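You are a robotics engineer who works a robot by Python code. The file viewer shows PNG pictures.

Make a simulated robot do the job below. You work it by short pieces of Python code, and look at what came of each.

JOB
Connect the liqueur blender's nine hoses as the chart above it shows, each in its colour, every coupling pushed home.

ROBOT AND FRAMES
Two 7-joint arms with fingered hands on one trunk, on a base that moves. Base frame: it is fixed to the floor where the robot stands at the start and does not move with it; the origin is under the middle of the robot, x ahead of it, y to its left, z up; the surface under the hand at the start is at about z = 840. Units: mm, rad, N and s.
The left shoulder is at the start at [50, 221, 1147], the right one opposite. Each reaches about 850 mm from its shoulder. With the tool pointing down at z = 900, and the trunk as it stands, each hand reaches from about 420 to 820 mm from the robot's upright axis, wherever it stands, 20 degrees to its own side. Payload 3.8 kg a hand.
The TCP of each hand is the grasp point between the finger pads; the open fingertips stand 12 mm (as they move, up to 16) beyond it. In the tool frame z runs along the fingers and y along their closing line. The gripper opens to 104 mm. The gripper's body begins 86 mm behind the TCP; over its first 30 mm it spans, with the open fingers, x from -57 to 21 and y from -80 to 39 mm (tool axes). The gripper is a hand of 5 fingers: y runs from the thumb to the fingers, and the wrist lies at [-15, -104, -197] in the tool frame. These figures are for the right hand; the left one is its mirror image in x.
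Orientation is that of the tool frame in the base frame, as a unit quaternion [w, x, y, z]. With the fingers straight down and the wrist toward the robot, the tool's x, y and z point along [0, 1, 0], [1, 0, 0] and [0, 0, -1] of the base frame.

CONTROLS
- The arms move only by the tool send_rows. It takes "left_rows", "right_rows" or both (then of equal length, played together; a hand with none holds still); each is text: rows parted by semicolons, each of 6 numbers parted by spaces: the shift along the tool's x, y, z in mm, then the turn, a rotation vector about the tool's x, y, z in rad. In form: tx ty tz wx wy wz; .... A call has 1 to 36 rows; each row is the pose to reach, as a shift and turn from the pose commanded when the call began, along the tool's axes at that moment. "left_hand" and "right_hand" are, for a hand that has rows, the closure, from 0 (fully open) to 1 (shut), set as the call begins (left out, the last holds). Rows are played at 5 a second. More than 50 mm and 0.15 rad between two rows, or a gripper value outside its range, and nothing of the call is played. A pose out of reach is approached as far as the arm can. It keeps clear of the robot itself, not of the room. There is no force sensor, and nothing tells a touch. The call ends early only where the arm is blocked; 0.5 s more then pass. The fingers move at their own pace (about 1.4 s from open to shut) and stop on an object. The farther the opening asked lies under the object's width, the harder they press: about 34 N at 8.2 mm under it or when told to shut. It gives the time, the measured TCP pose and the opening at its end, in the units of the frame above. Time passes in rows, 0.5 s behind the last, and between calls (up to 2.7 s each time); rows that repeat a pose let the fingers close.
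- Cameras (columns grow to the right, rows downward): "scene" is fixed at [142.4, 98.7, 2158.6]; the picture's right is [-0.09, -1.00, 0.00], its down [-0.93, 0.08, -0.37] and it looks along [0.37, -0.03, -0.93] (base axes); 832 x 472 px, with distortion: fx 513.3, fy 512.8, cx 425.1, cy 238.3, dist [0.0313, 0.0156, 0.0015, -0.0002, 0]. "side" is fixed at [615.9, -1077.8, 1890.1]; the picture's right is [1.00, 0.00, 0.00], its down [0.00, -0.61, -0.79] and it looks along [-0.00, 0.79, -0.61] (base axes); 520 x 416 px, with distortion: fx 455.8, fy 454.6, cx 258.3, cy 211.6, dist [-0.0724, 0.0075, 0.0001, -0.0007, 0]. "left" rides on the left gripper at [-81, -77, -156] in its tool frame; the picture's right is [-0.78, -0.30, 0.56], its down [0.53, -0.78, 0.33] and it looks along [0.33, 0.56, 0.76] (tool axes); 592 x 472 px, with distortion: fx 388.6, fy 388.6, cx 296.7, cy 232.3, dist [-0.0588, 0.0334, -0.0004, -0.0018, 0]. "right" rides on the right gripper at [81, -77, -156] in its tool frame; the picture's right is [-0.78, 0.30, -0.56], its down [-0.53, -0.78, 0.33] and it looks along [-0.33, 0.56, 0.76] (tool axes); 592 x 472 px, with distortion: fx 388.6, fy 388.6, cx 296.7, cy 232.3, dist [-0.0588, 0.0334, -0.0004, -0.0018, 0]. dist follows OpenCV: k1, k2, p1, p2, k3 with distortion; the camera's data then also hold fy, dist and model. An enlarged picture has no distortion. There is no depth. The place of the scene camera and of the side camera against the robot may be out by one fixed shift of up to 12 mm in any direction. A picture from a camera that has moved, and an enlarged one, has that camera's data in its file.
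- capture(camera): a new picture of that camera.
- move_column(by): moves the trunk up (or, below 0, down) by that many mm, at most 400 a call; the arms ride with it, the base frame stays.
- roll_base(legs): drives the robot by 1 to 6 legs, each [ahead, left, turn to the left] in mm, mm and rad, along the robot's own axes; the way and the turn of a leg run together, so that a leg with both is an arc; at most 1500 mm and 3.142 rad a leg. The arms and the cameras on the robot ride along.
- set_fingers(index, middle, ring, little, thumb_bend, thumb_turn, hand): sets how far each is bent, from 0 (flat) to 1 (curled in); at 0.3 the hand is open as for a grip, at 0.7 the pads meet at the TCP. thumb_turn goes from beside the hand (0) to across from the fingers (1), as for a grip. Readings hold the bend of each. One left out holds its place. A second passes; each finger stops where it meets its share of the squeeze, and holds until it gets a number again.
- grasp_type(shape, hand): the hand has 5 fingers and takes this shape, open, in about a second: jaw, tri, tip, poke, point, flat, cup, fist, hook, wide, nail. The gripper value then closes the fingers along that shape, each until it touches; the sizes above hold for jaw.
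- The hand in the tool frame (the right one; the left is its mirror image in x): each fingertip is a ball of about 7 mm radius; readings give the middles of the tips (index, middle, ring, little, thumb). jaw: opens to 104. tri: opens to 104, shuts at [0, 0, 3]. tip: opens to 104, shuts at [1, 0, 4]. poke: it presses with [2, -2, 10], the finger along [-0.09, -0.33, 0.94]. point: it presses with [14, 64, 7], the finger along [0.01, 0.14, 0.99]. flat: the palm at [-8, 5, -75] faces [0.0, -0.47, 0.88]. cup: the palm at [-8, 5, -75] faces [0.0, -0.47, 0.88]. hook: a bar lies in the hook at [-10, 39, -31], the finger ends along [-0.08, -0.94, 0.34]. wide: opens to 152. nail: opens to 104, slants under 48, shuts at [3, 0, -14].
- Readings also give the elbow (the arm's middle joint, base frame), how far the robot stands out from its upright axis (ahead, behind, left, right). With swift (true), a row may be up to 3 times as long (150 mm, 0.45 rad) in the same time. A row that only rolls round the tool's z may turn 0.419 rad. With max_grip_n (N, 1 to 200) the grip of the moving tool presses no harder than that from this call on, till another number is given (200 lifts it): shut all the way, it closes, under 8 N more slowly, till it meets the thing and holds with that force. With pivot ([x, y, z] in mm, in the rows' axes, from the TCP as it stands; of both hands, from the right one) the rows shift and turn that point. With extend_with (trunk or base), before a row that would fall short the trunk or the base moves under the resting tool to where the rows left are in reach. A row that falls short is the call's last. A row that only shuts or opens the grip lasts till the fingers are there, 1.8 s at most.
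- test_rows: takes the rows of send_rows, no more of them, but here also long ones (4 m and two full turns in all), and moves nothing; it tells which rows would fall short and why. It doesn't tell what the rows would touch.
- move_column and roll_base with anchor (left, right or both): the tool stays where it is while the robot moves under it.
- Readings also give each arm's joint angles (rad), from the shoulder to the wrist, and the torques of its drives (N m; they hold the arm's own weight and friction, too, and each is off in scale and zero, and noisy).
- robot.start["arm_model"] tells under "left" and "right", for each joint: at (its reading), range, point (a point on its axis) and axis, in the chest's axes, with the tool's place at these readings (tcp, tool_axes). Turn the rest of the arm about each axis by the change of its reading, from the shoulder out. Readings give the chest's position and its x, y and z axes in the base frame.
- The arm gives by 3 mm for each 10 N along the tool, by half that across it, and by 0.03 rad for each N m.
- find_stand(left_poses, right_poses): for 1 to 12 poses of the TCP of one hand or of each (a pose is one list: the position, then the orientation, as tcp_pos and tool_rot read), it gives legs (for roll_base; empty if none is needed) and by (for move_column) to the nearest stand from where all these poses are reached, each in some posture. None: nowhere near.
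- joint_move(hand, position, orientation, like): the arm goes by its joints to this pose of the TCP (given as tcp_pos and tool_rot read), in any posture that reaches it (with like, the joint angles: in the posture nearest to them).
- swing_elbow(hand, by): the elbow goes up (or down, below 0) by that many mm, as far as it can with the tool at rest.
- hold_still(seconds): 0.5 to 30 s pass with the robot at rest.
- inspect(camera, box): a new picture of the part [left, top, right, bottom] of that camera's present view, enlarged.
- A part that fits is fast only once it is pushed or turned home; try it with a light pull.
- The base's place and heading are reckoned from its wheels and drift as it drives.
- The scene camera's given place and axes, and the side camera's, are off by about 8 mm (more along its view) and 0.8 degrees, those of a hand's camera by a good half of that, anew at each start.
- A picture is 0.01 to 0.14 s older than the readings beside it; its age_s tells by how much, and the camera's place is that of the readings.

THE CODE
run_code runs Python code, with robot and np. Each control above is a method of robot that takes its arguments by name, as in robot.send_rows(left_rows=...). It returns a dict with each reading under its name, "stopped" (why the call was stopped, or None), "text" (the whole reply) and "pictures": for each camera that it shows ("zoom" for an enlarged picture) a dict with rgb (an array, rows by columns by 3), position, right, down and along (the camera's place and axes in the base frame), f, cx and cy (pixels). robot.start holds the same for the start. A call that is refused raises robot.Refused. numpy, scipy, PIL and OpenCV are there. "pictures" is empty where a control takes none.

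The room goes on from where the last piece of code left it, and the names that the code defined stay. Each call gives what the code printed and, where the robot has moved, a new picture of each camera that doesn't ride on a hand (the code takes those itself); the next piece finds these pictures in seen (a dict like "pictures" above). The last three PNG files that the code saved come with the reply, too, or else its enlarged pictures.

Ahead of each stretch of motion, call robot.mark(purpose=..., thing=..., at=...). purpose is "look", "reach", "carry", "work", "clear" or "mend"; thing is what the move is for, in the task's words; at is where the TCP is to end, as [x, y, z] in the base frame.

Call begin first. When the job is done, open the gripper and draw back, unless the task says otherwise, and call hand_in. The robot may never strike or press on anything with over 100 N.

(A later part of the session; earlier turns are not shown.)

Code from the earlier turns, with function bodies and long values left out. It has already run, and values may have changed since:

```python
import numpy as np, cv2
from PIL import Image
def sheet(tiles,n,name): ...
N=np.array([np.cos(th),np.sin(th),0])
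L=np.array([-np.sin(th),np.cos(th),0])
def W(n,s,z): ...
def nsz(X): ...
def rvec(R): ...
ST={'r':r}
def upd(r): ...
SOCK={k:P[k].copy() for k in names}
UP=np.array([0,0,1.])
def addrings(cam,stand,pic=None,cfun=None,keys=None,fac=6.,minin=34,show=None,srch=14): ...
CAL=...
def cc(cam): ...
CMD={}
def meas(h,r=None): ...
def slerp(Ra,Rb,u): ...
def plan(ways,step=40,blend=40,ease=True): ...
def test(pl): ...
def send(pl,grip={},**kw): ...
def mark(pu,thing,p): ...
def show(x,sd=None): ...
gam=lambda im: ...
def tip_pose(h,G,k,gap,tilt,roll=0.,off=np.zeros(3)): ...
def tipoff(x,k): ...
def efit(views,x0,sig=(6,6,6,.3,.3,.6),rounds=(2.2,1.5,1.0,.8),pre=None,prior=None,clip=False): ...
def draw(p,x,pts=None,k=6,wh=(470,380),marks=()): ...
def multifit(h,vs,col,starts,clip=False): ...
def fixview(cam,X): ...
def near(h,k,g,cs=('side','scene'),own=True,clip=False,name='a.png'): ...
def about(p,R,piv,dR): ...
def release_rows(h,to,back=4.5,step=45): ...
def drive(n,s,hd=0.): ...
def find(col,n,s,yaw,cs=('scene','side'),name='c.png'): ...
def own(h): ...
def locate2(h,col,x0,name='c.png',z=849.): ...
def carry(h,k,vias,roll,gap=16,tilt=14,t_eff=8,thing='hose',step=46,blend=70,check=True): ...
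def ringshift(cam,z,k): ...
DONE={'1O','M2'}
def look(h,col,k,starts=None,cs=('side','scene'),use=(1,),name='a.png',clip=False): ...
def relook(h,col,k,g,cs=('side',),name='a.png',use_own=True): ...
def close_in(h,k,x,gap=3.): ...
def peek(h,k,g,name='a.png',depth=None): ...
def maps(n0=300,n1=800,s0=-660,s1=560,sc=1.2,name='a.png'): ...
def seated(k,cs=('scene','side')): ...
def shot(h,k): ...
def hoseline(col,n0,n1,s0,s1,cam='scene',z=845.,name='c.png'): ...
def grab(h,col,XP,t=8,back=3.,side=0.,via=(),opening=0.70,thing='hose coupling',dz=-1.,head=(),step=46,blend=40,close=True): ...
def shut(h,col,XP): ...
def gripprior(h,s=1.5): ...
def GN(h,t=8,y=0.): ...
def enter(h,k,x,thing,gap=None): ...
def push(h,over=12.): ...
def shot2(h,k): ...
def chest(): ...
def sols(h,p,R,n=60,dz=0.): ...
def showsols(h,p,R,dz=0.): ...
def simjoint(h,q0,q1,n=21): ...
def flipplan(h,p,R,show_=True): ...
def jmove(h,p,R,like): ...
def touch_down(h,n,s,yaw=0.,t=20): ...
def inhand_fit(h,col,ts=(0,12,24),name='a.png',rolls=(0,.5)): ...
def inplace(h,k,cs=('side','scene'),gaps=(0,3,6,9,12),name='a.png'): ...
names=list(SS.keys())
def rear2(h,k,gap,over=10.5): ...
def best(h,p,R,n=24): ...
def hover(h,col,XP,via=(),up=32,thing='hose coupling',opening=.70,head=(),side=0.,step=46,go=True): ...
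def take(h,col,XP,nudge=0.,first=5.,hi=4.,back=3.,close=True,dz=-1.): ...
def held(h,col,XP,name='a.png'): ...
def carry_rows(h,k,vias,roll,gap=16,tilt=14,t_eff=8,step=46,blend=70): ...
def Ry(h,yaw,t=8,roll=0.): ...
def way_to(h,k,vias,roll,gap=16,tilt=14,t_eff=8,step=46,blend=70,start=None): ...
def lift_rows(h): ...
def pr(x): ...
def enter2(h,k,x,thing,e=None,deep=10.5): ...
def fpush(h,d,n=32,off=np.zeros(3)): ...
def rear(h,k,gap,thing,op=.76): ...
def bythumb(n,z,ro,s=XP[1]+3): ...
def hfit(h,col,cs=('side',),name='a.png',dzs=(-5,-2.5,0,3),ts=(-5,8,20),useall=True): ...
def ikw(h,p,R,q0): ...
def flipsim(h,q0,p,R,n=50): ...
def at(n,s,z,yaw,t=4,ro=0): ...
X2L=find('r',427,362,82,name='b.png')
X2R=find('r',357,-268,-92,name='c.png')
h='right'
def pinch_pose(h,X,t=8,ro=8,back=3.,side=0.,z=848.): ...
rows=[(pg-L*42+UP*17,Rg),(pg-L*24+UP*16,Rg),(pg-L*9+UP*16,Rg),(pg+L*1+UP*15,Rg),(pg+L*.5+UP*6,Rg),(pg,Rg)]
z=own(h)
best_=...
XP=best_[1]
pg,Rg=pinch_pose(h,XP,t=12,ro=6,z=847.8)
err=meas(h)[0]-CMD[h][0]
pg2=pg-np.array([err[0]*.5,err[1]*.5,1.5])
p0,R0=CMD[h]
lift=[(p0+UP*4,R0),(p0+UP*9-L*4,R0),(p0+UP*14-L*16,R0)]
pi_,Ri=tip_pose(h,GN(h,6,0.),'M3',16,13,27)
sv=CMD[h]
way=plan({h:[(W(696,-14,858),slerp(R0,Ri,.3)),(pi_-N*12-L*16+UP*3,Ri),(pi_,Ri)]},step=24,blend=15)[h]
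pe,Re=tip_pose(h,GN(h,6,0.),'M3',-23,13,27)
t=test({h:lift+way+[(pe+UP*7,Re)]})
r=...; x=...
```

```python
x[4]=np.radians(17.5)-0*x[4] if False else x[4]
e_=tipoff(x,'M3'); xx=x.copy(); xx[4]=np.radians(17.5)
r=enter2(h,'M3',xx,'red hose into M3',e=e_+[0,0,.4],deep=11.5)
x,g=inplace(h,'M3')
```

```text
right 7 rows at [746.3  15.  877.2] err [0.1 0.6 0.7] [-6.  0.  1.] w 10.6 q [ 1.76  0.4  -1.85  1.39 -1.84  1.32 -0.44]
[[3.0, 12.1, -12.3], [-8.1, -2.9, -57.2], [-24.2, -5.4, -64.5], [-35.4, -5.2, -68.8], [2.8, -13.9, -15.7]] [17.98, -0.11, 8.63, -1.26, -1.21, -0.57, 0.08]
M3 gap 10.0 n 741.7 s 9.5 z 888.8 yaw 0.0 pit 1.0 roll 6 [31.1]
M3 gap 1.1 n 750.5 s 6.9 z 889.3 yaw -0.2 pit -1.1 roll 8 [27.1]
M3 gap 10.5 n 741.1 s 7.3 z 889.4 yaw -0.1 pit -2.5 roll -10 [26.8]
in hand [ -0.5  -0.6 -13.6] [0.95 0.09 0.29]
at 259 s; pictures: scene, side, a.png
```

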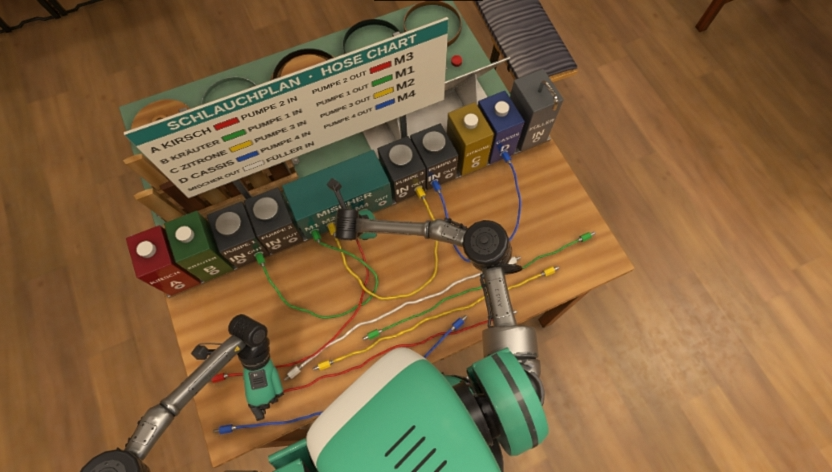

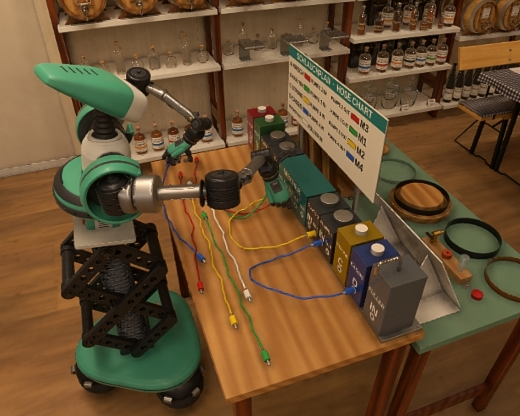

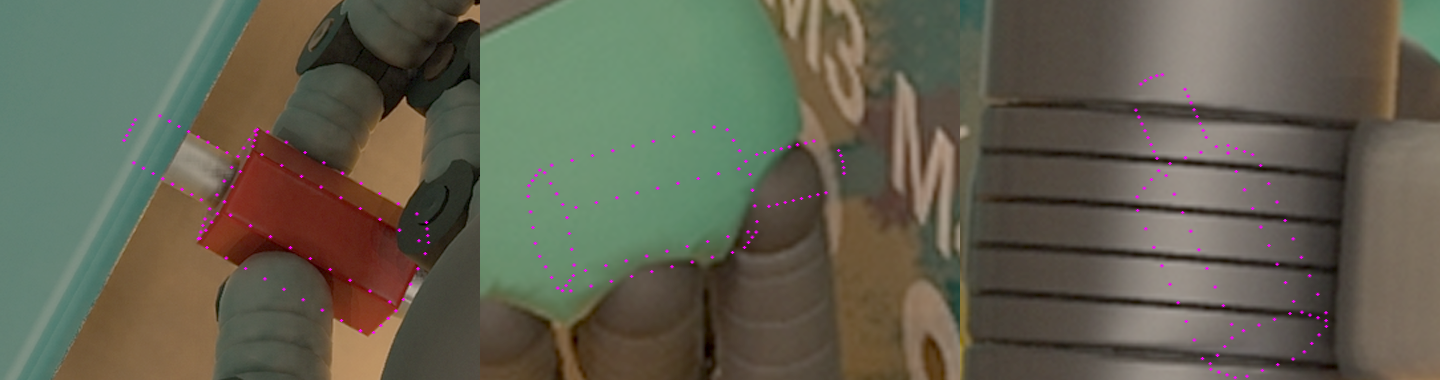

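```python
mark('work','red hose into M3',CMD[h][0]+N*10)
r=fpush(h,13)
r=rear(h,'M3',5.,'red hose into M3')
x,g=inplace(h,'M3')
```

```text
right 5 rows at [752.6  14.5 875.6] err [-6.6  0.1 -0.9] [-7.  1. -3.] w 9.3 q [ 1.74  0.38 -1.85  1.33 -1.84  1.31 -0.47]
[[3.0, 12.1, -12.3], [-9.2, -2.5, -58.0], [-24.9, -4.4, -64.8], [-37.4, -5.1, -69.9], [1.5, -12.2, -16.6]] [20.83, 0.9, 10.19, -5.55, -3.19, -2.36, 0.39]
right 5 rows at [727.2  13.7 876.5] err [ 1.   0.4 -0.4] [-6. -1. -2.] w 25.3 q [ 1.76  0.44 -1.85  1.49 -1.87  1.33 -0.38]
M3 gap 4.1 n 747.5 s 7.4 z 888.5 yaw 0.8 pit 1.4 roll 6 [38.9]
M3 gap 4.1 n 747.5 s 7.4 z 888.5 yaw 0.8 pit 1.5 roll 6 [38.]
M3 gap 4.2 n 747.5 s 7.4 z 888.6 yaw 0.8 pit 1.1 roll 6 [37.7]
in hand [23.3  2.5 -6.7] [0.95 0.08 0.29]
at 262 s; pictures: scene, side, a.png
```

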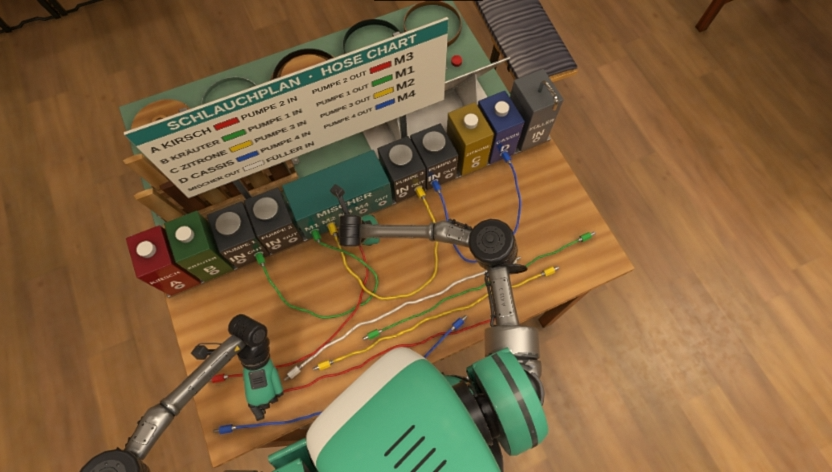

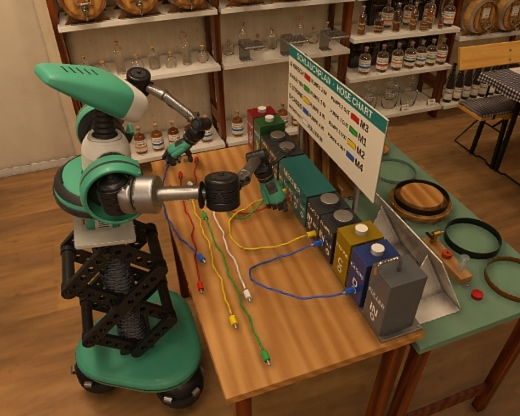

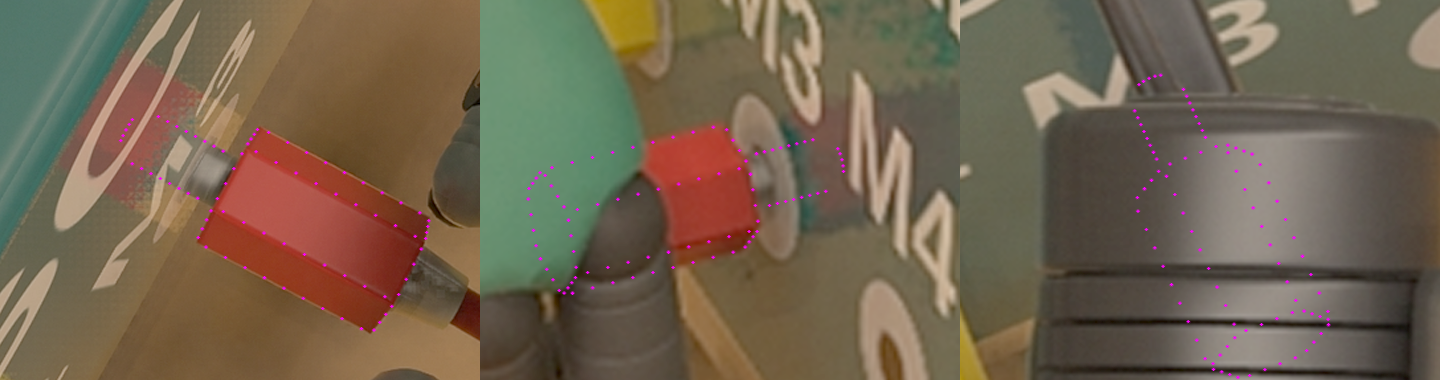

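```python
r=rear2(h,'M3',4.1)
x,g=inplace(h,'M3'); maps(name='b.png')
```

```text
right 5 rows at [733.1  15.2 877.8] err [-7.8  1.9  0.9] [-7.  3. -1.] w 6.1 q [ 1.76  0.42 -1.85  1.44 -1.85  1.33 -0.41]
[[4.1, 9.2, -14.0], [-7.7, -3.0, -52.9], [-24.7, -6.6, -59.9], [-37.0, -7.1, -66.6], [2.9, -12.0, -16.0]] [20.93, 1.71, 10.82, -6.23, -3.74, -2.5, 0.5]
M3 gap 0.0 n 751.6 s 8.8 z 888.6 yaw -0.5 pit 1.5 roll 5 [33.2]
M3 gap 0.1 n 751.6 s 8.8 z 888.7 yaw -0.5 pit 1.0 roll 5 [33.1]
M3 gap 0.1 n 751.5 s 8.9 z 889.3 yaw -0.6 pit 1.2 roll -13 [31.2]
in hand [21.3  2.9 -6.4] [0.96 0.1  0.27]
at 264 s; pictures: scene, side, a.png, b.png
```

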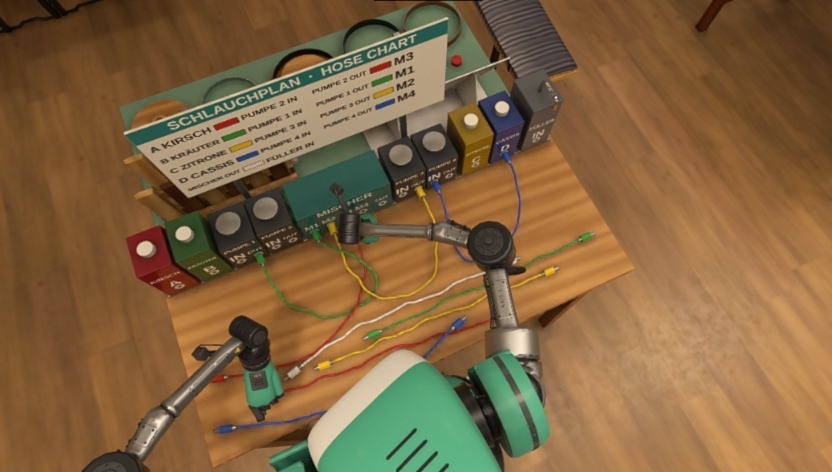

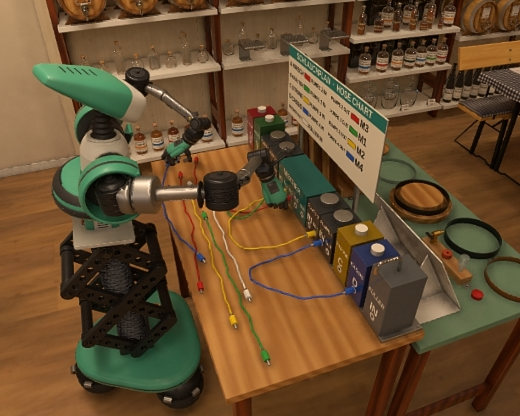

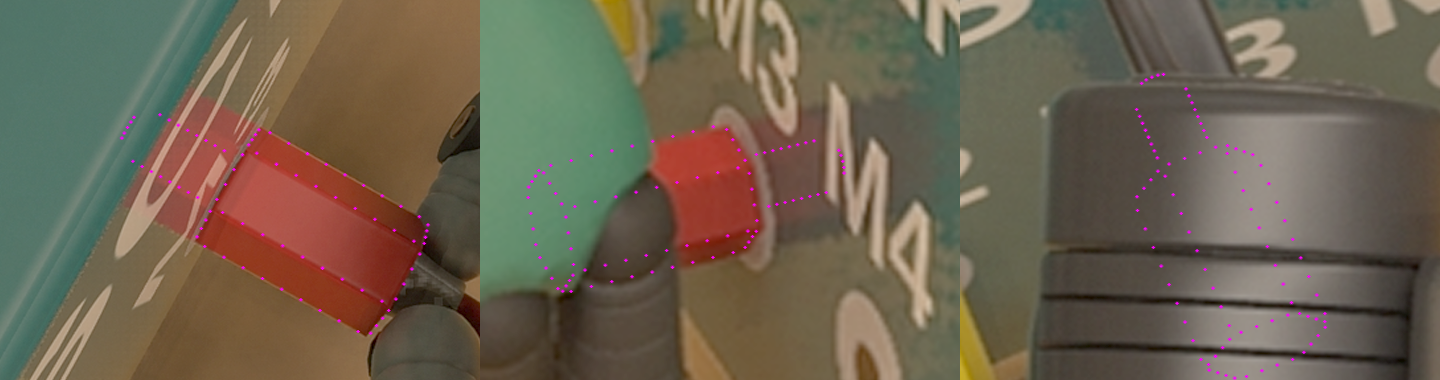

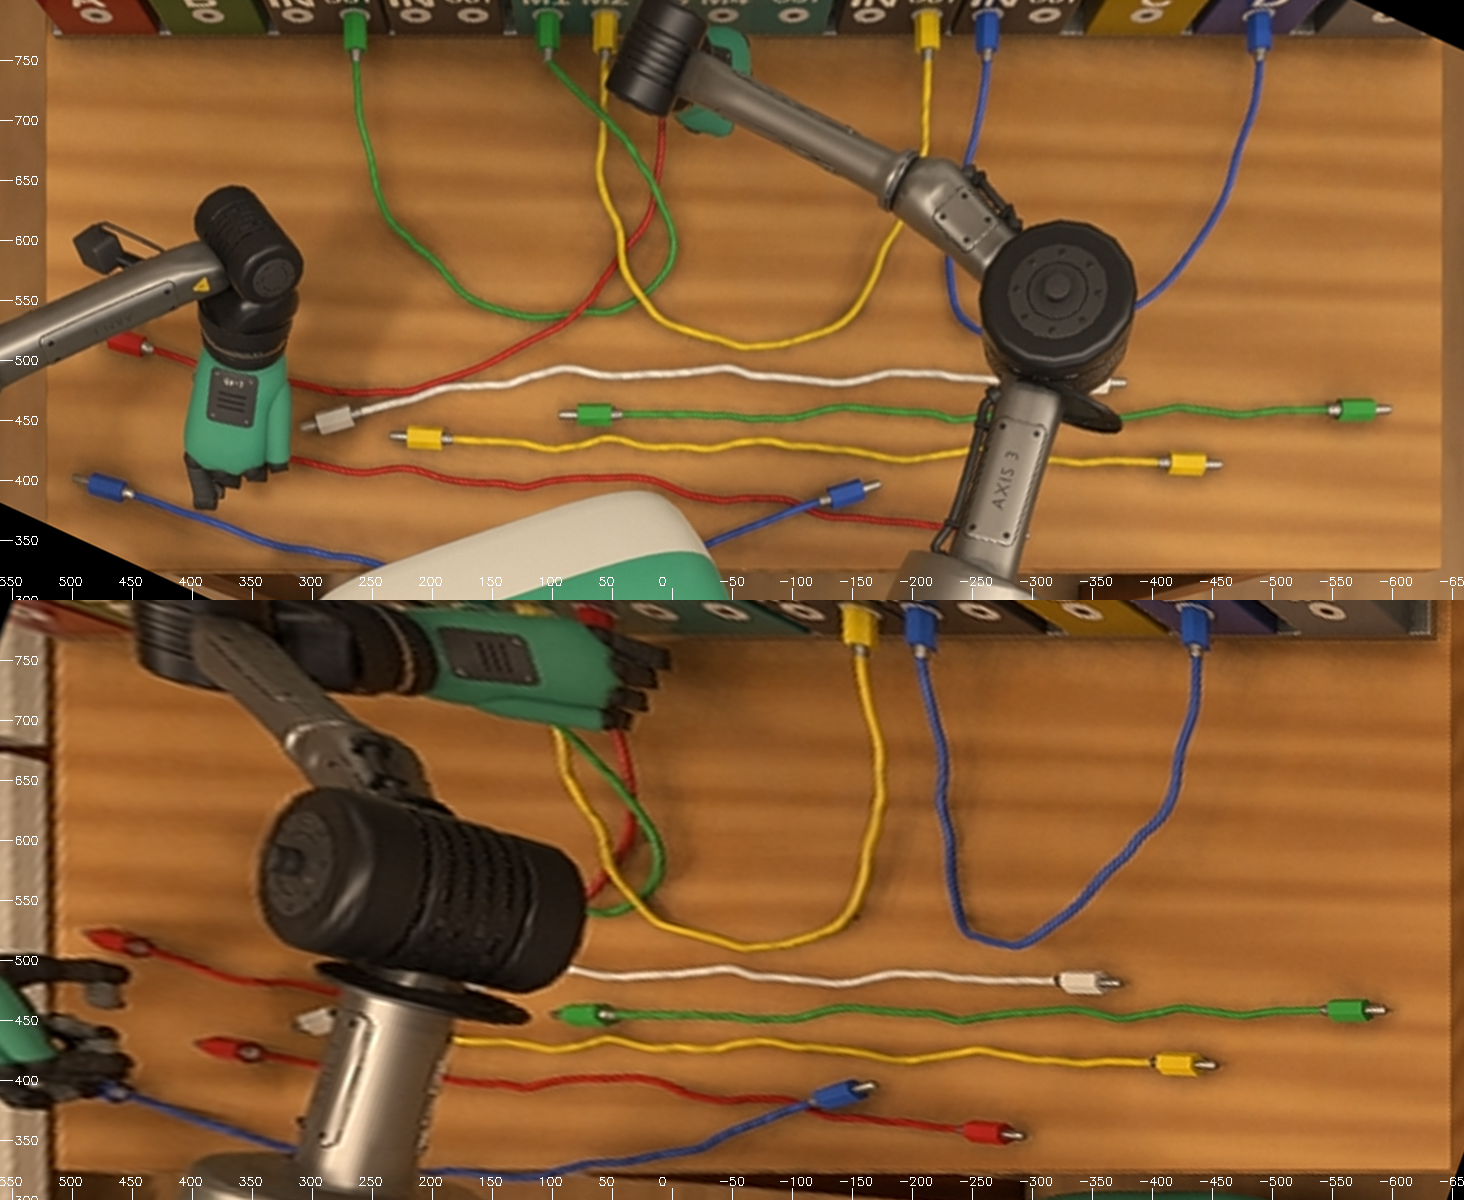

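```python
DONE.add('M3'); S0n=86
for s0 in (110,130,150,170,190):
    d=L*(S0n-s0); row=[]
    p,R=tip_pose('right',GN('right',8,0.),'2I',-20,14,27); row.append(best('right',p+d,R,30))
    p,R=tip_pose('left',GN('left',8,0.),'2O',-20,14,-5); row.append(best('left',p+d,R,30))
    p,R=pinch_pose('right',X2R); row.append(best('right',p+d,R,30))
    p,R=pinch_pose('left',X2L); row.append(best('left',p+d,R,30))
    print(s0,*row)
```

```text
110  0.22/ 0.06  0.31/ 0.21  0.22/ 0.22  0.33/ 0.33
130  0.30/ 0.30  0.22/ 0.22  0.25/ 0.25  0.35/ 0.35
150  0.35/ 0.25  0.15/ 0.03  0.28/ 0.28  0.36/ 0.34
170  0.21/ 0.41  0.03/ 0.03  0.32/ 0.29  0.34/ 0.19
190  0.50/ 0.38   nan/  nan  0.36/ 0.36  0.40/ 0.39
at 264 s; pictures: none, as the robot has not moved
```

```python
h='right'
pg,Rg=pinch_pose(h,X2R,t=8,ro=6)
to=[(W(620,-110,960),Ry(h,-35,10,10)),(pg+UP*85+N*40-L*40,Rg)]
rows=release_rows(h,to,back=9)
t=test({h:rows}); print(len(rows),t[:200])
if t.startswith('every'):
    mark('clear','red hose at M3',rows[-1][0]); r=send({h:rows},{h:.70},max_grip_n=200)
    tl,_=seated('M3'); sheet(tl,2,'a.png')
    mark('reach','second red hose, both couplings',rows[-1][0]+L*40); drive(127,126)
    for cam in('left','right'):
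        o=addrings(cam,CAL['stand'],cfun=cc(cam),fac=5,keys=[k for k in names if k not in DONE]); print(cam,list(o))
```

```text
18 every row is in reach
right fingertips at the last pose, as now bent (base frame): [[468.0, -149.0, 934.0], [472.0, -130.0, 972.0], [469.0, -112.0, 977.0], [467.0, -99.0, 981.0], [488.0, -142.0, 938.0
right 18 rows at [ 397.1 -301.5  920.8] err [-0.1  1.9  2.2] [-9. -0.  5.] w 30.9 q [ 2.08  1.6  -2.04  2.2  -1.36  1.99  0.8 ]
M3 gap 0.0 n 751.6 s 7.6 z 889.5 yaw 0.9 pit 0.2 roll -17 [16.4 28. ]
stand [129.1 127.8   0. ] -0.004 {'left': array([421., 399., 904.]), 'right': array([ 396., -259.,  922.])}
left []
right []
at 270 s; pictures: scene, side, a.png
```

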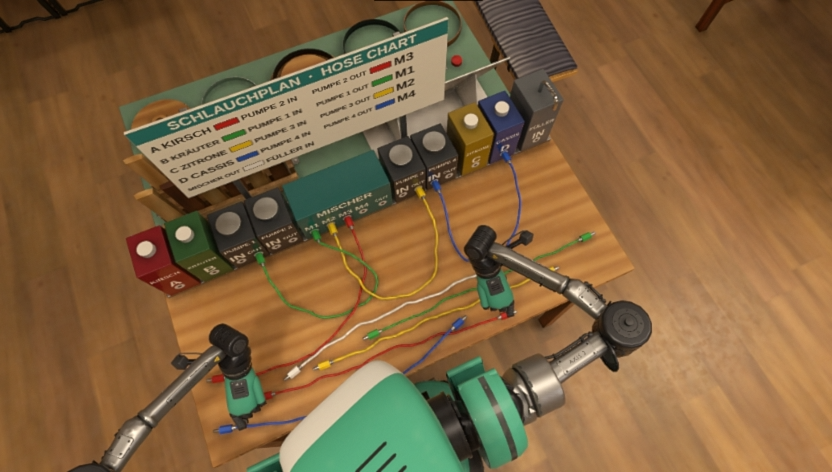

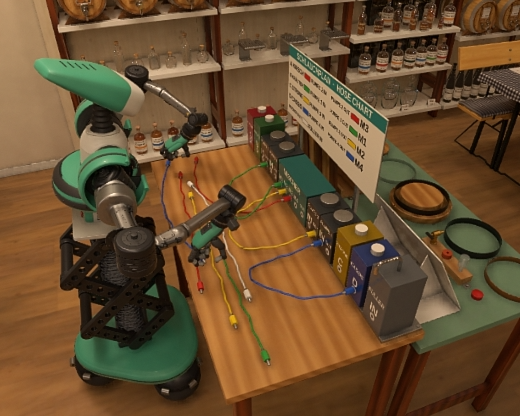

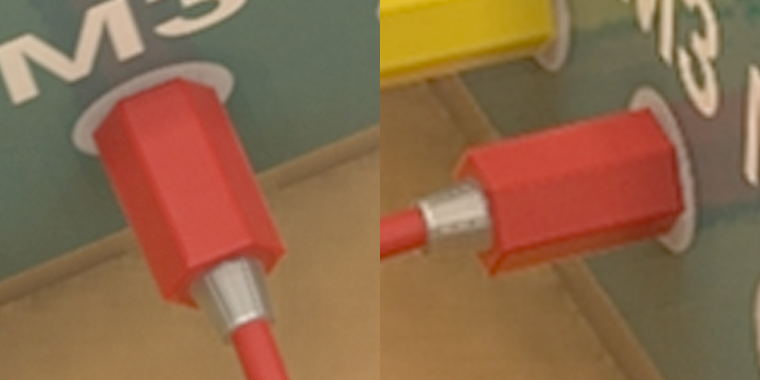

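```python
def hover2(X,col,thing,up=28,ro={'left':5,'right':7},t=8,opening=.71,via={}):
    P={h:pinch_pose(h,X[h],t=t,ro=ro[h]) for h in X}
    pl=plan({h:list(via.get(h,[]))+[(P[h][0]+UP*(up+25),P[h][1]),(P[h][0]+UP*up,P[h][1])] for h in X},step=44,blend=35)
    t_=test({h:pl[h][-35:]+[P[h]] for h in X})
    if not t_.startswith('every'): print(t_[:500]); return None
    mark('reach',thing,P[list(X)[0]][0]); send(pl,{h:opening for h in X},max_grip_n=200)
    return {h:locate2(h,col,X[h],name='a.png' if h=='left' else 'b.png',z=847.5) for h in X}
XX=hover2({'left':X2L,'right':X2R},'r','second red hose, both couplings')
```

```text
left 2 rows at [429.4 353.1 863.4] err [ 2.5 -3.1  2.3] [-1. -2. -2.] w 29.1 q [ 1.91  0.96 -2.08  2.16 -1.27  1.64  0.99]
right 2 rows at [ 356.7 -266.8  860. ] err [-0.8 -3.3 -1.6] [4. 3. 4.] w 30.6 q [ 1.95  1.72 -2.11  2.29 -1.55  1.86  0.75]
plug n 424.5 s 361.6 z 847.6 yaw 79.9 pit 0.2 roll -6 [45.3] | free z 847.6
plug n 352.0 s -264.1 z 847.5 yaw -96.5 pit 0.5 roll 7 [31.8] | free z 845.0
at 271 s; pictures: scene, side, a.png, b.png
```

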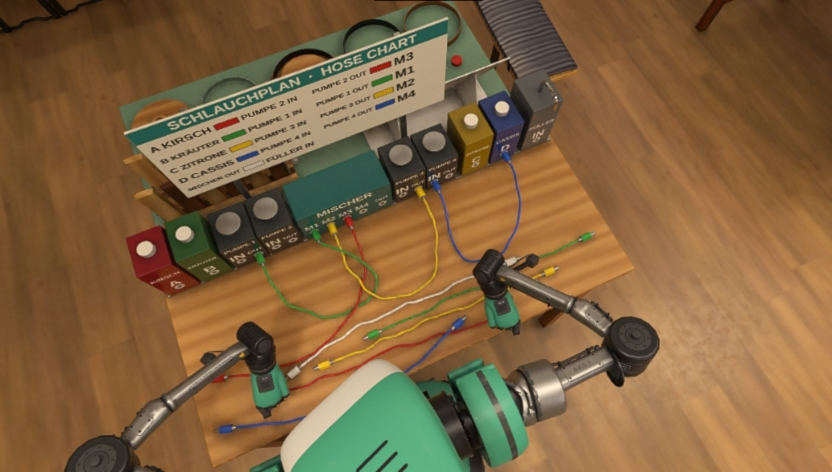

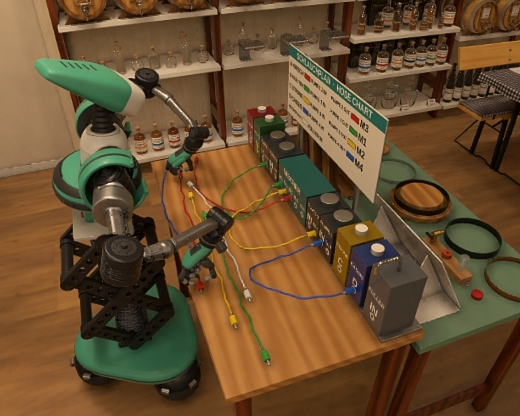

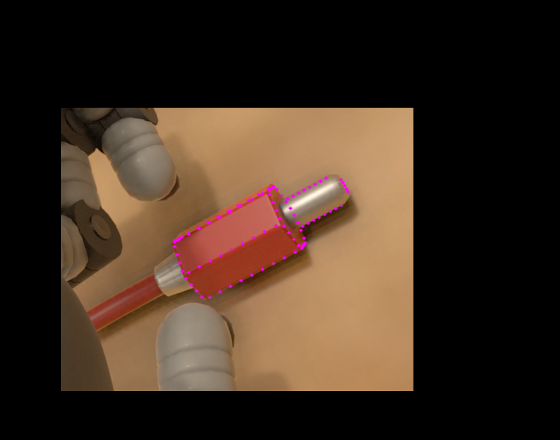

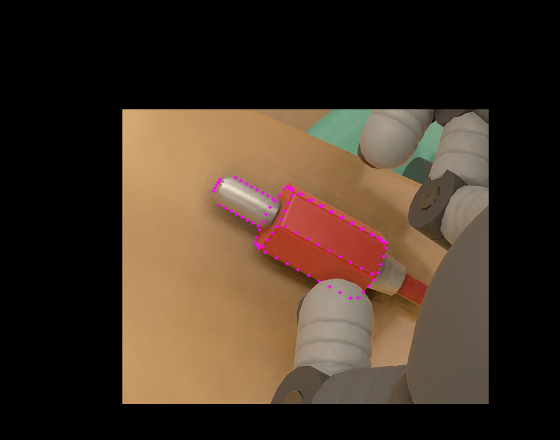

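```python
def balls(h):
    p,R=meas(h); ft=np.array(ST['r'][h+'_fingertips'])+([0,2.4,0] if h=='left' else 0); return [nsz(p+R@ft[i]) for i in(0,4)]
def down2(X,ro={'left':5,'right':7},t=8,back=4.,z=847.8,side={}):
    P={h:pinch_pose(h,X[h],t=t,ro=ro[h],back=back,z=z,side=side.get(h,0.)) for h in X}; ST['P']=P; pl={}
    for h in X:
        e=(meas(h)[0]-CMD[h][0])*[.5,.5,0]; p,R=P[h]; pl[h]=[(p-e+UP*13,R),(p-e+UP*3,R),(p-e,R)]
    send(pl)
    for h in X: print(h,'off',nsz(meas(h)[0]-P[h][0]).round(1),'balls',*np.round(balls(h),1))
def close2(hs,col,gain=.8):
    pl={}
    for h in hs:
        e=meas(h)[0]-ST['P'][h][0]; p,R=CMD[h]; pl[h]=[(p-np.clip(e*gain,-2.5,2.5),R)]
    r=send(pl,{h:1.0 for h in hs},max_grip_n=5); tl=[]; out={}
    for h in hs:
        print(h,'off',nsz(meas(h)[0]-ST['P'][h][0]).round(1),'balls',*np.round(balls(h),1))
        out[h]=hfit(h,col,cs=(),dzs=(-2.5,0,2.5),ts=(8,),name='c.png'); tl.append(np.array(Image.open('c.png')))
    sheet(tl,len(tl),'c.png'); return out
down2(XX)
```

```text
left 3 rows at [425.9 356.9 833.9] err [ 1.1 -1.4  1. ] [ 1.  1. -2.] w 30.9 q [ 1.85  0.95 -2.1   2.13 -1.32  1.59  0.99]
right 3 rows at [ 351.3 -260.4  833.9] err [-2.3 -2.3  0.5] [2. 6. 6.] w 31.3 q [ 1.89  1.68 -2.15  2.27 -1.58  1.77  0.78]
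left off [-0.1  0.1  1. ] balls [401.1 361.4 846. ] [445.5 353.  851.5]
right off [-1.9 -0.7  0.5] balls [ 327.3 -257.   846.3] [ 371.5 -262.1  851.6]
at 272 s; pictures: scene, side
```

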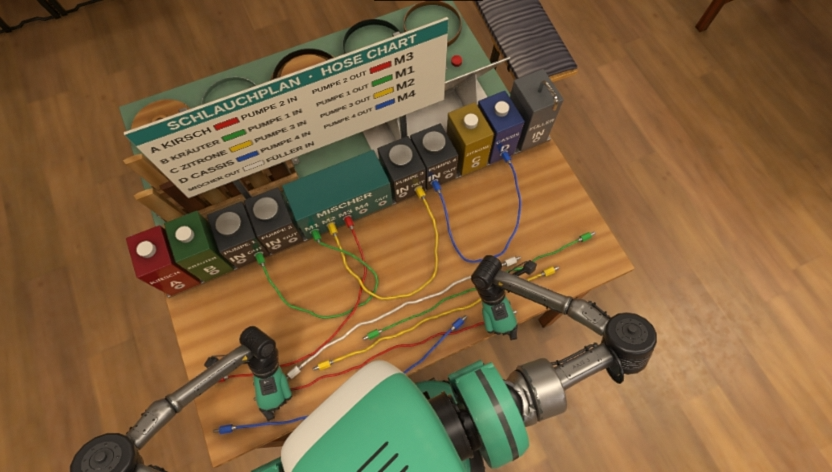

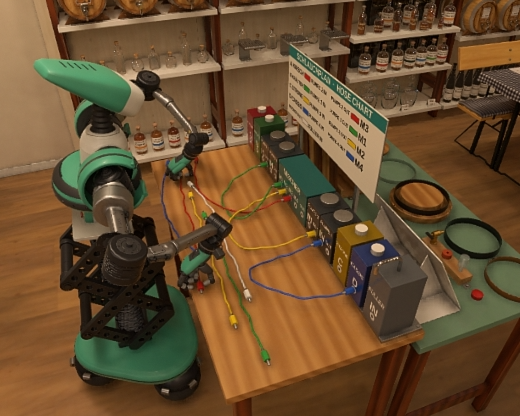

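```python
def close2(hs,col,gain=.8):
    pl={}
    for h in hs:
        e=meas(h)[0]-ST['P'][h][0]; e[2]=max(0,balls(h)[0][2]-846.6); p,R=CMD[h]; pl[h]=[(p-np.clip(e*gain,-2.5,2.5),R)]
    r=send(pl,{h:1.0 for h in hs},max_grip_n=5); tl=[]; out={}
    for h in hs:
        print(h,'off',nsz(meas(h)[0]-ST['P'][h][0]).round(1),'balls',*np.round(balls(h),1))
        out[h]=hfit(h,col,cs=(),dzs=(-2.5,0,2.5),ts=(8,),name='c.png'); tl.append(np.array(Image.open('c.png')))
    sheet(tl,len(tl),'c.png'); return out
HX=close2(['left','right'],'r')
```

```text
left 1 rows at [425.8 357.  833.6] err [ 1.  -1.2  0.7] [ 1.  1. -2.] w 20.2 q [ 1.85  0.95 -2.1   2.13 -1.32  1.59  0.99]
right 1 rows at [ 352.  -259.4  834.3] err [-3.2 -1.8  0.9] [3. 8. 6.] w 21.9 q [ 1.89  1.68 -2.15  2.27 -1.57  1.77  0.78]
left off [-0.2  0.3  0.7] balls [408.2 361.8 846.4] [440.2 355.5 850.7]
[46.6] n 425.4 s 362.6 z 846.8 yaw 79.9 pit -0.5 roll -5 [ -7.2   0.3 -12.4] [-0.99  0.    0.15]
[45.1] n 425.1 s 362.3 z 846.2 yaw 79.2 pit 1.2 roll -5 [ -6.8   0.6 -11.9] [-0.99 -0.01  0.12]
[44.7] n 424.8 s 362.1 z 845.6 yaw 79.1 pit 1.3 roll -4 [ -6.5   0.9 -11.3] [-0.99 -0.01  0.12]
right off [-1.2  0.4  0.9] balls [ 333.2 -258.5  846.7] [ 367.6 -261.1  850.8]
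[43.] n 349.4 s -264.1 z 845.7 yaw -98.2 pit 1.9 roll 4 [  6.5   0.7 -10.7] [0.99 0.03 0.1 ]
[42.7] n 349.2 s -263.8 z 845.0 yaw -98.1 pit 1.8 roll 4 [  6.2   1.1 -10.2] [0.99 0.03 0.1 ]
[42.6] n 349.4 s -264.1 z 845.6 yaw -98.2 pit 1.9 roll 4 [  6.5   0.8 -10.7] [0.99 0.03 0.1 ]
at 273 s; pictures: scene, side, c.png
```

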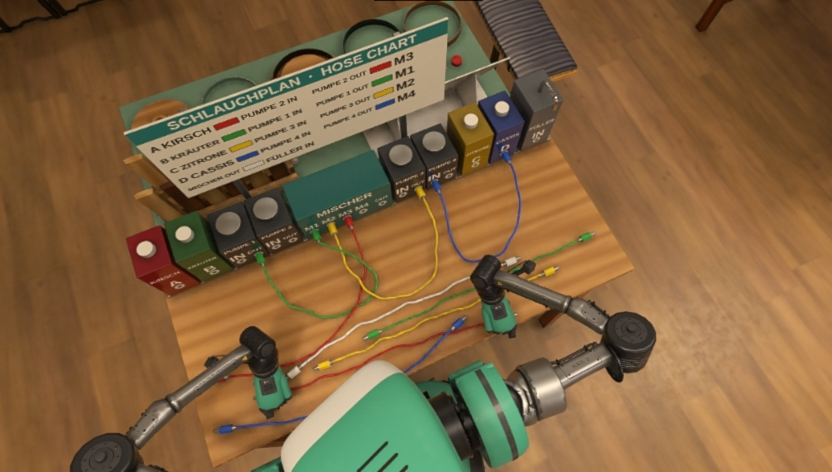

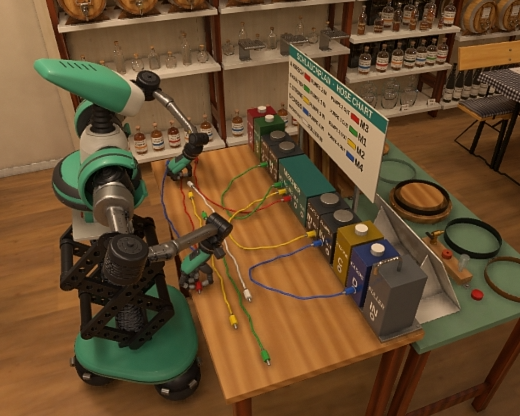

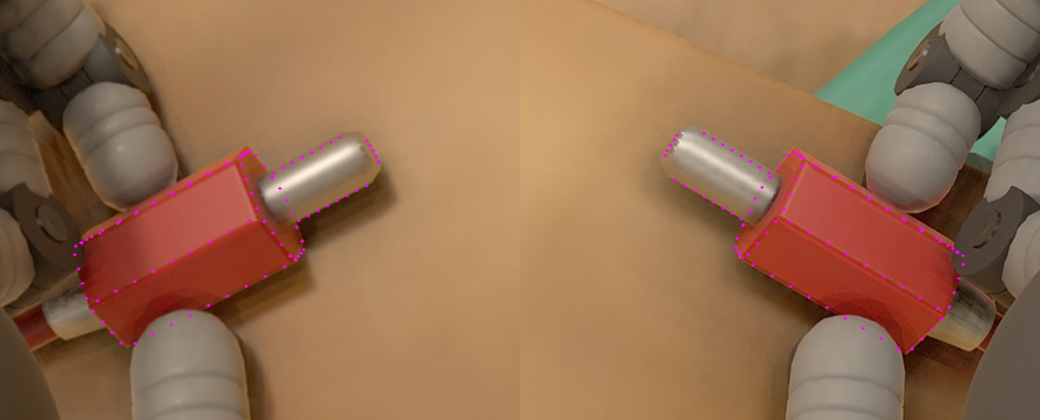

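```python
def fresh():
    r=robot.capture(camera='side'); 
    if 'left_width' in r: upd(r)
    print({k:r.get(k) for k in('left_width','right_width','clock')})
fresh()
tl=[]
for h in('left','right'):
    print(h,*np.round(balls(h),1)); HX[h]=hfit(h,'r',cs=(),dzs=(-2.5,0,2.5),ts=(8,),name='c.png'); tl.append(np.array(Image.open('c.png')))
sheet(tl,2,'c.png')
```

```text
{'left_width': None, 'right_width': None, 'clock': None}
left [408.2 361.8 846.4] [440.2 355.5 850.7]
[49.5] n 425.5 s 362.8 z 847.1 yaw 78.8 pit 2.3 roll -5 [ -7.4   0.1 -12.6] [-0.99 -0.02  0.1 ]
[47.1] n 425.4 s 362.7 z 846.9 yaw 79.2 pit 1.3 roll -5 [ -7.4   0.2 -12.4] [-0.99 -0.01  0.12]
[45.4] n 425.5 s 362.8 z 846.9 yaw 79.0 pit 2.0 roll -5 [ -7.4   0.2 -12.5] [-0.99 -0.02  0.11]
right [ 333.2 -258.5  846.7] [ 367.6 -261.1  850.8]
[43.1] n 349.2 s -263.8 z 845.0 yaw -98.1 pit 1.9 roll 4 [  6.2   1.1 -10.1] [0.99 0.03 0.1 ]
[42.5] n 349.4 s -264.1 z 845.7 yaw -98.2 pit 1.9 roll 4 [  6.5   0.7 -10.7] [0.99 0.03 0.1 ]
[41.2] n 350.5 s -264.2 z 848.0 yaw -103.6 pit -10.8 roll 5 [  6.7  -0.6 -13. ] [0.94 0.15 0.3 ]
at 273 s; pictures: c.png
```

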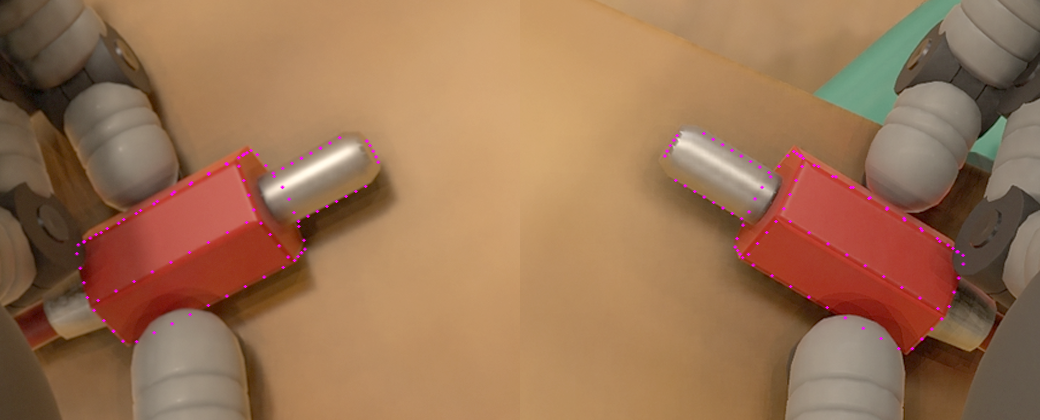

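```python
def both(hs,col,cs=(),dzs=(-2.5,0,2.5),ts=(8,)):
    tl=[]; out={}
    for h in hs:
        print(h,'balls',*np.round(balls(h),1)); out[h]=hfit(h,col,cs=cs,dzs=dzs,ts=ts,name='c.png'); tl.append(np.array(Image.open('c.png')))
    sheet(tl,len(tl) if not cs else 1,'c.png'); return out
r=send({h:[CMD[h]] for h in('left','right')},{'left':1.,'right':1.},max_grip_n=5); print(r['clock'])
HX=both(['left','right'],'r')
```

```text
left 1 rows at [426.6 355.9 832.5] err [ 1.8 -2.3 -0.4] [ 1.  1. -2.] w 14.7 q [ 1.85  0.95 -2.11  2.13 -1.32  1.59  0.99]
right 1 rows at [ 354.  -258.7  833.9] err [-1.2 -1.2  0.5] [3. 5. 5.] w 16.0 q [ 1.89  1.67 -2.15  2.27 -1.57  1.76  0.78]
273.3
left balls [410.5 360.3 845. ] [438.  354.4 849.6]
[44.6] n 424.3 s 362.6 z 847.9 yaw 79.5 pit -1.8 roll 9 [ -8.4   2.2 -14.6] [-0.99 -0.    0.17]
[40.2] n 424.5 s 362.8 z 848.2 yaw 79.4 pit -1.3 roll 9 [ -8.6   2.  -14.9] [-0.99 -0.    0.16]
[39.] n 424.0 s 362.4 z 847.4 yaw 78.6 pit 0.4 roll 10 [ -8.1   2.4 -14.2] [-0.99 -0.02  0.14]
right balls [ 338.5 -258.9  847.1] [ 368.  -260.4  851. ]
[38.9] n 349.0 s -264.1 z 846.8 yaw -96.8 pit 1.6 roll -4 [  7.6   2.8 -12.4] [0.99 0.01 0.11]
[37.3] n 349.0 s -264.0 z 846.8 yaw -96.9 pit 1.5 roll -4 [  7.6   2.8 -12.4] [0.99 0.01 0.11]
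[36.1] n 349.0 s -264.0 z 846.8 yaw -96.6 pit 1.6 roll -4 [  7.5   2.8 -12.4] [0.99 0.   0.11]
at 273 s; pictures: scene, side, c.png
```

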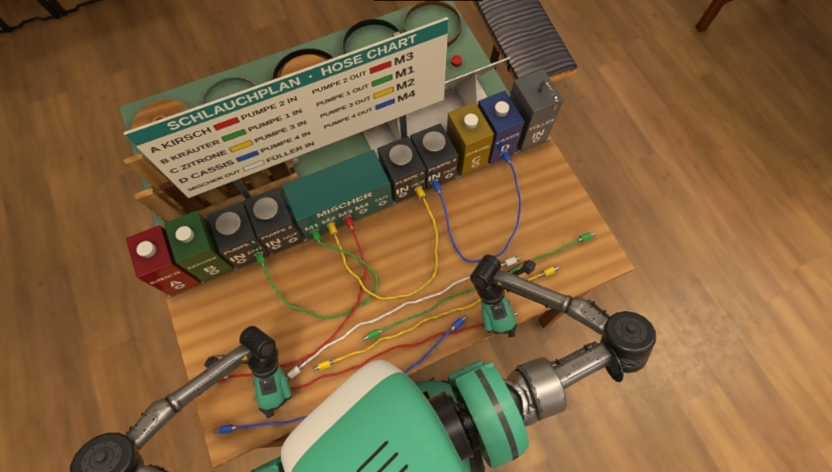

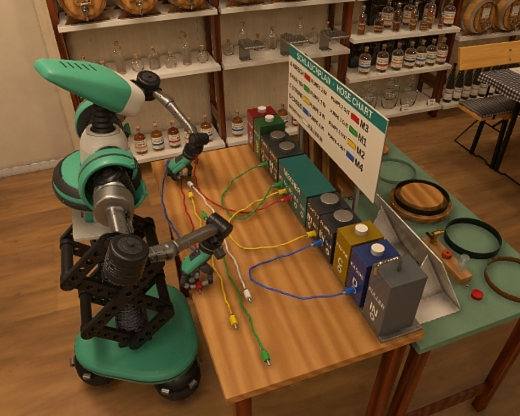

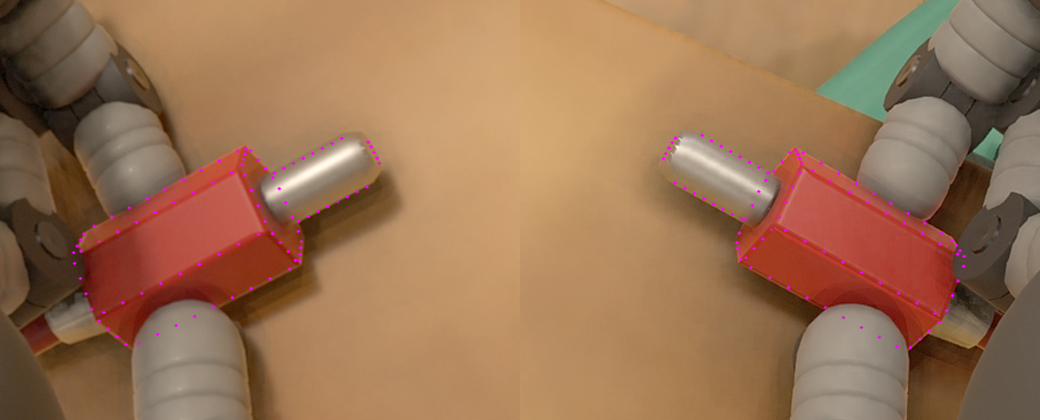

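```python
def lift2(hs=('left','right')):
    return {h:[(CMD[h][0]+UP*d+L*(-1 if h=='left' else 1)*d*.5,CMD[h][1]) for d in(1,4,10,18)] for h in hs}
mark('carry','second red hose to A and PUMPE 2 IN',SOCK['A']-N*45)
r=send(lift2()); HX=both(['left','right'],'r',cs=('side',))
```

```text
left 4 rows at [425.8 346.5 851.8] err [ 1.  -2.7  0.9] [-0. -2. -1.] w 12.1 q [ 1.89  0.93 -2.09  2.15 -1.28  1.61  1.02]
right 4 rows at [ 353.6 -252.3  850.3] err [-1.6 -3.7 -1.1] [4. 3. 8.] w 13.9 q [ 1.91  1.68 -2.11  2.3  -1.54  1.8   0.82]
left balls [410.6 350.8 864.4] [437.1 344.5 867.6]
[46.5 20. ] n 424.5 s 352.2 z 866.5 yaw 77.0 pit 3.4 roll 15 [ -7.4   1.  -14. ] [-0.99 -0.05  0.08]
[45.4 17.6] n 424.5 s 352.2 z 866.5 yaw 77.0 pit 3.2 roll 15 [ -7.4   1.  -13.9] [-0.99 -0.05  0.09]
[41.5 18.2] n 424.4 s 352.2 z 866.3 yaw 76.9 pit 3.4 roll 15 [ -7.4   1.1 -13.8] [-0.99 -0.05  0.09]
right balls [ 338.3 -251.2  862. ] [ 365.9 -254.9  867.3]
[43.9 23.8] n 349.6 s -256.4 z 864.6 yaw -98.0 pit 4.7 roll -6 [  6.5   1.8 -13.9] [1.   0.02 0.05]
[40.  25.4] n 349.7 s -256.5 z 864.8 yaw -98.3 pit 4.3 roll -5 [  6.5   1.7 -14.1] [1.   0.03 0.06]
[41.9 22.9] n 349.6 s -256.4 z 864.7 yaw -98.1 pit 4.7 roll -5 [  6.5   1.8 -13.9] [1.   0.03 0.05]
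at 275 s; pictures: scene, side, c.png
```

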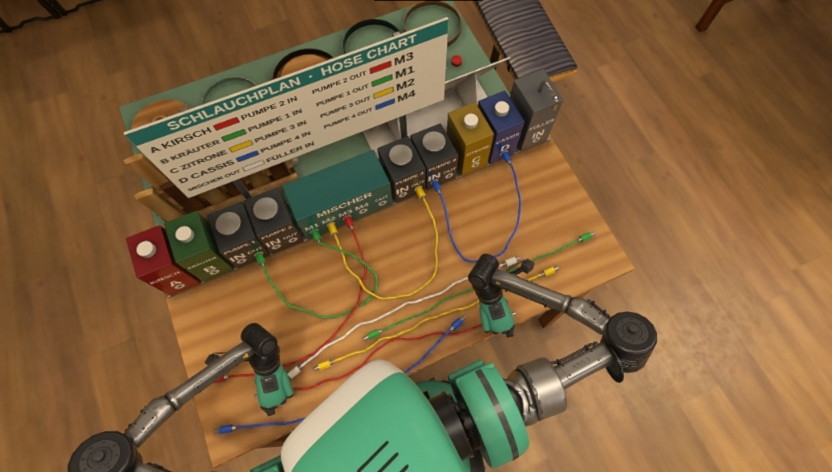

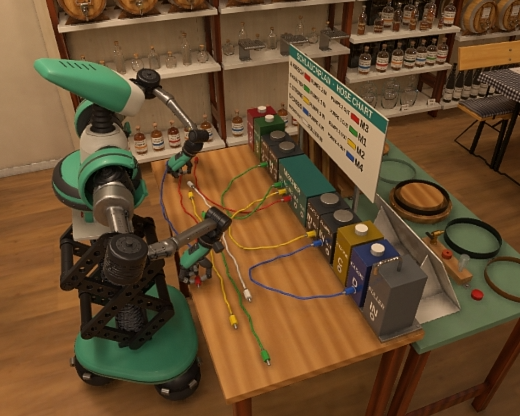

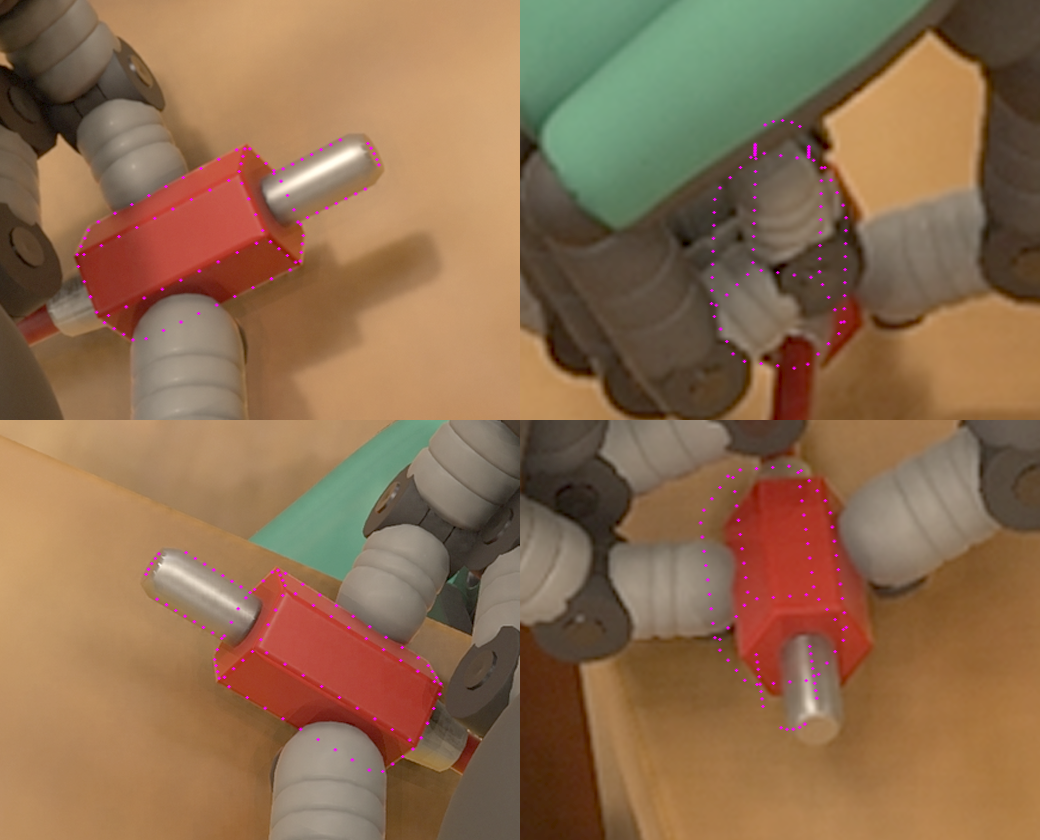

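```python
def sync(ways,step=42,blend=50):
    """both hands pass their i-th via together"""
    hs=list(ways); P={h:[CMD[h]]+list(ways[h]) for h in hs}; m=len(P[hs[0]]); 
    cost=[max(max(np.linalg.norm(P[h][i+1][0]-P[h][i][0])/step,np.linalg.norm(rvec(P[h][i+1][1]@P[h][i][1].T))/.125) for h in hs) for i in range(m-1)]
    T=np.r_[0,np.cumsum(cost)]; n=int(np.ceil(T[-1]))+2; u=np.linspace(0,1,n+1)[1:]; k=1.5/n
    v=np.minimum(1,np.minimum((np.arange(n)+.5)/1.5,(n-np.arange(n)-.5)/2.)); u=np.cumsum(v)/v.sum()*T[-1]
    def ev(h,t):
        i=min(max(np.searchsorted(T,t)-1,0),m-2); w=np.clip((t-T[i])/max(cost[i],1e-9),0,1); return P[h][i][0]*(1-w)+P[h][i+1][0]*w,slerp(P[h][i][1],P[h][i+1][1],w)
    out={}
    for h in hs:
        rows=[]
        for t in u:
            d=min(.8,t,T[-1]-t); a,b,c=ev(h,t-d),ev(h,t),ev(h,t+d); rows.append(((a[0]+2*b[0]+c[0])/4,slerp(b[1],slerp(a[1],c[1],.5),.5)))
        out[h]=rows
    return out
def V(h,n,s,z,*a): return W(n,s,z),Ry(h,*a)
pA,RA=tip_pose('left',GN('left',5,0.),'A',16,17,10); pe,Re=tip_pose('left',GN('left',5,0.),'A',-23,17,10)
ways={'left':[V('left',440,352,875,78,10,5),V('left',480,385,940,70,16,5),V('left',580,440,945,40,18,8),(pA-N*35+UP*8,RA),(pA,RA)],
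      'right':[V('right',415,-236,872,-88,10,6),V('right',470,-195,940,-80,16,6),V('right',570,-120,945,-70,16,6),V('right',612,-35,900,-60,14,8),V('right',620,-20,888,-58,14,8)]}
pl=sync(ways); print(len(pl['left']),[int(np.linalg.norm(a[0]-b[0])) for a,b in zip(pl['left'],pl['right'])])
t=test({'left':pl['left']+[(pe+UP*8,Re)],'right':pl['right']+[pl['right'][-1]]}); print(t[:400])
```

```text
17 [598, 591, 585, 582, 578, 573, 569, 564, 558, 549, 539, 530, 521, 511, 502, 494, 492]
every row is in reach
left fingertips at the last pose, as now bent (base frame): [[546.0, 711.0, 888.0], [523.0, 693.0, 926.0], [507.0, 685.0, 926.0], [494.0, 681.0, 926.0], [553.0, 684.0, 893.0]]
right fingertips at the last pose, as now bent (base frame): [[577.0, 183.0, 900.0], [568.0, 206.0, 939.0], [555.0, 218.0, 943.0], [545.0, 226.0, 945.0], [594.0, 206.0, 905.0]]
at 275 s; pictures: scene, side
```

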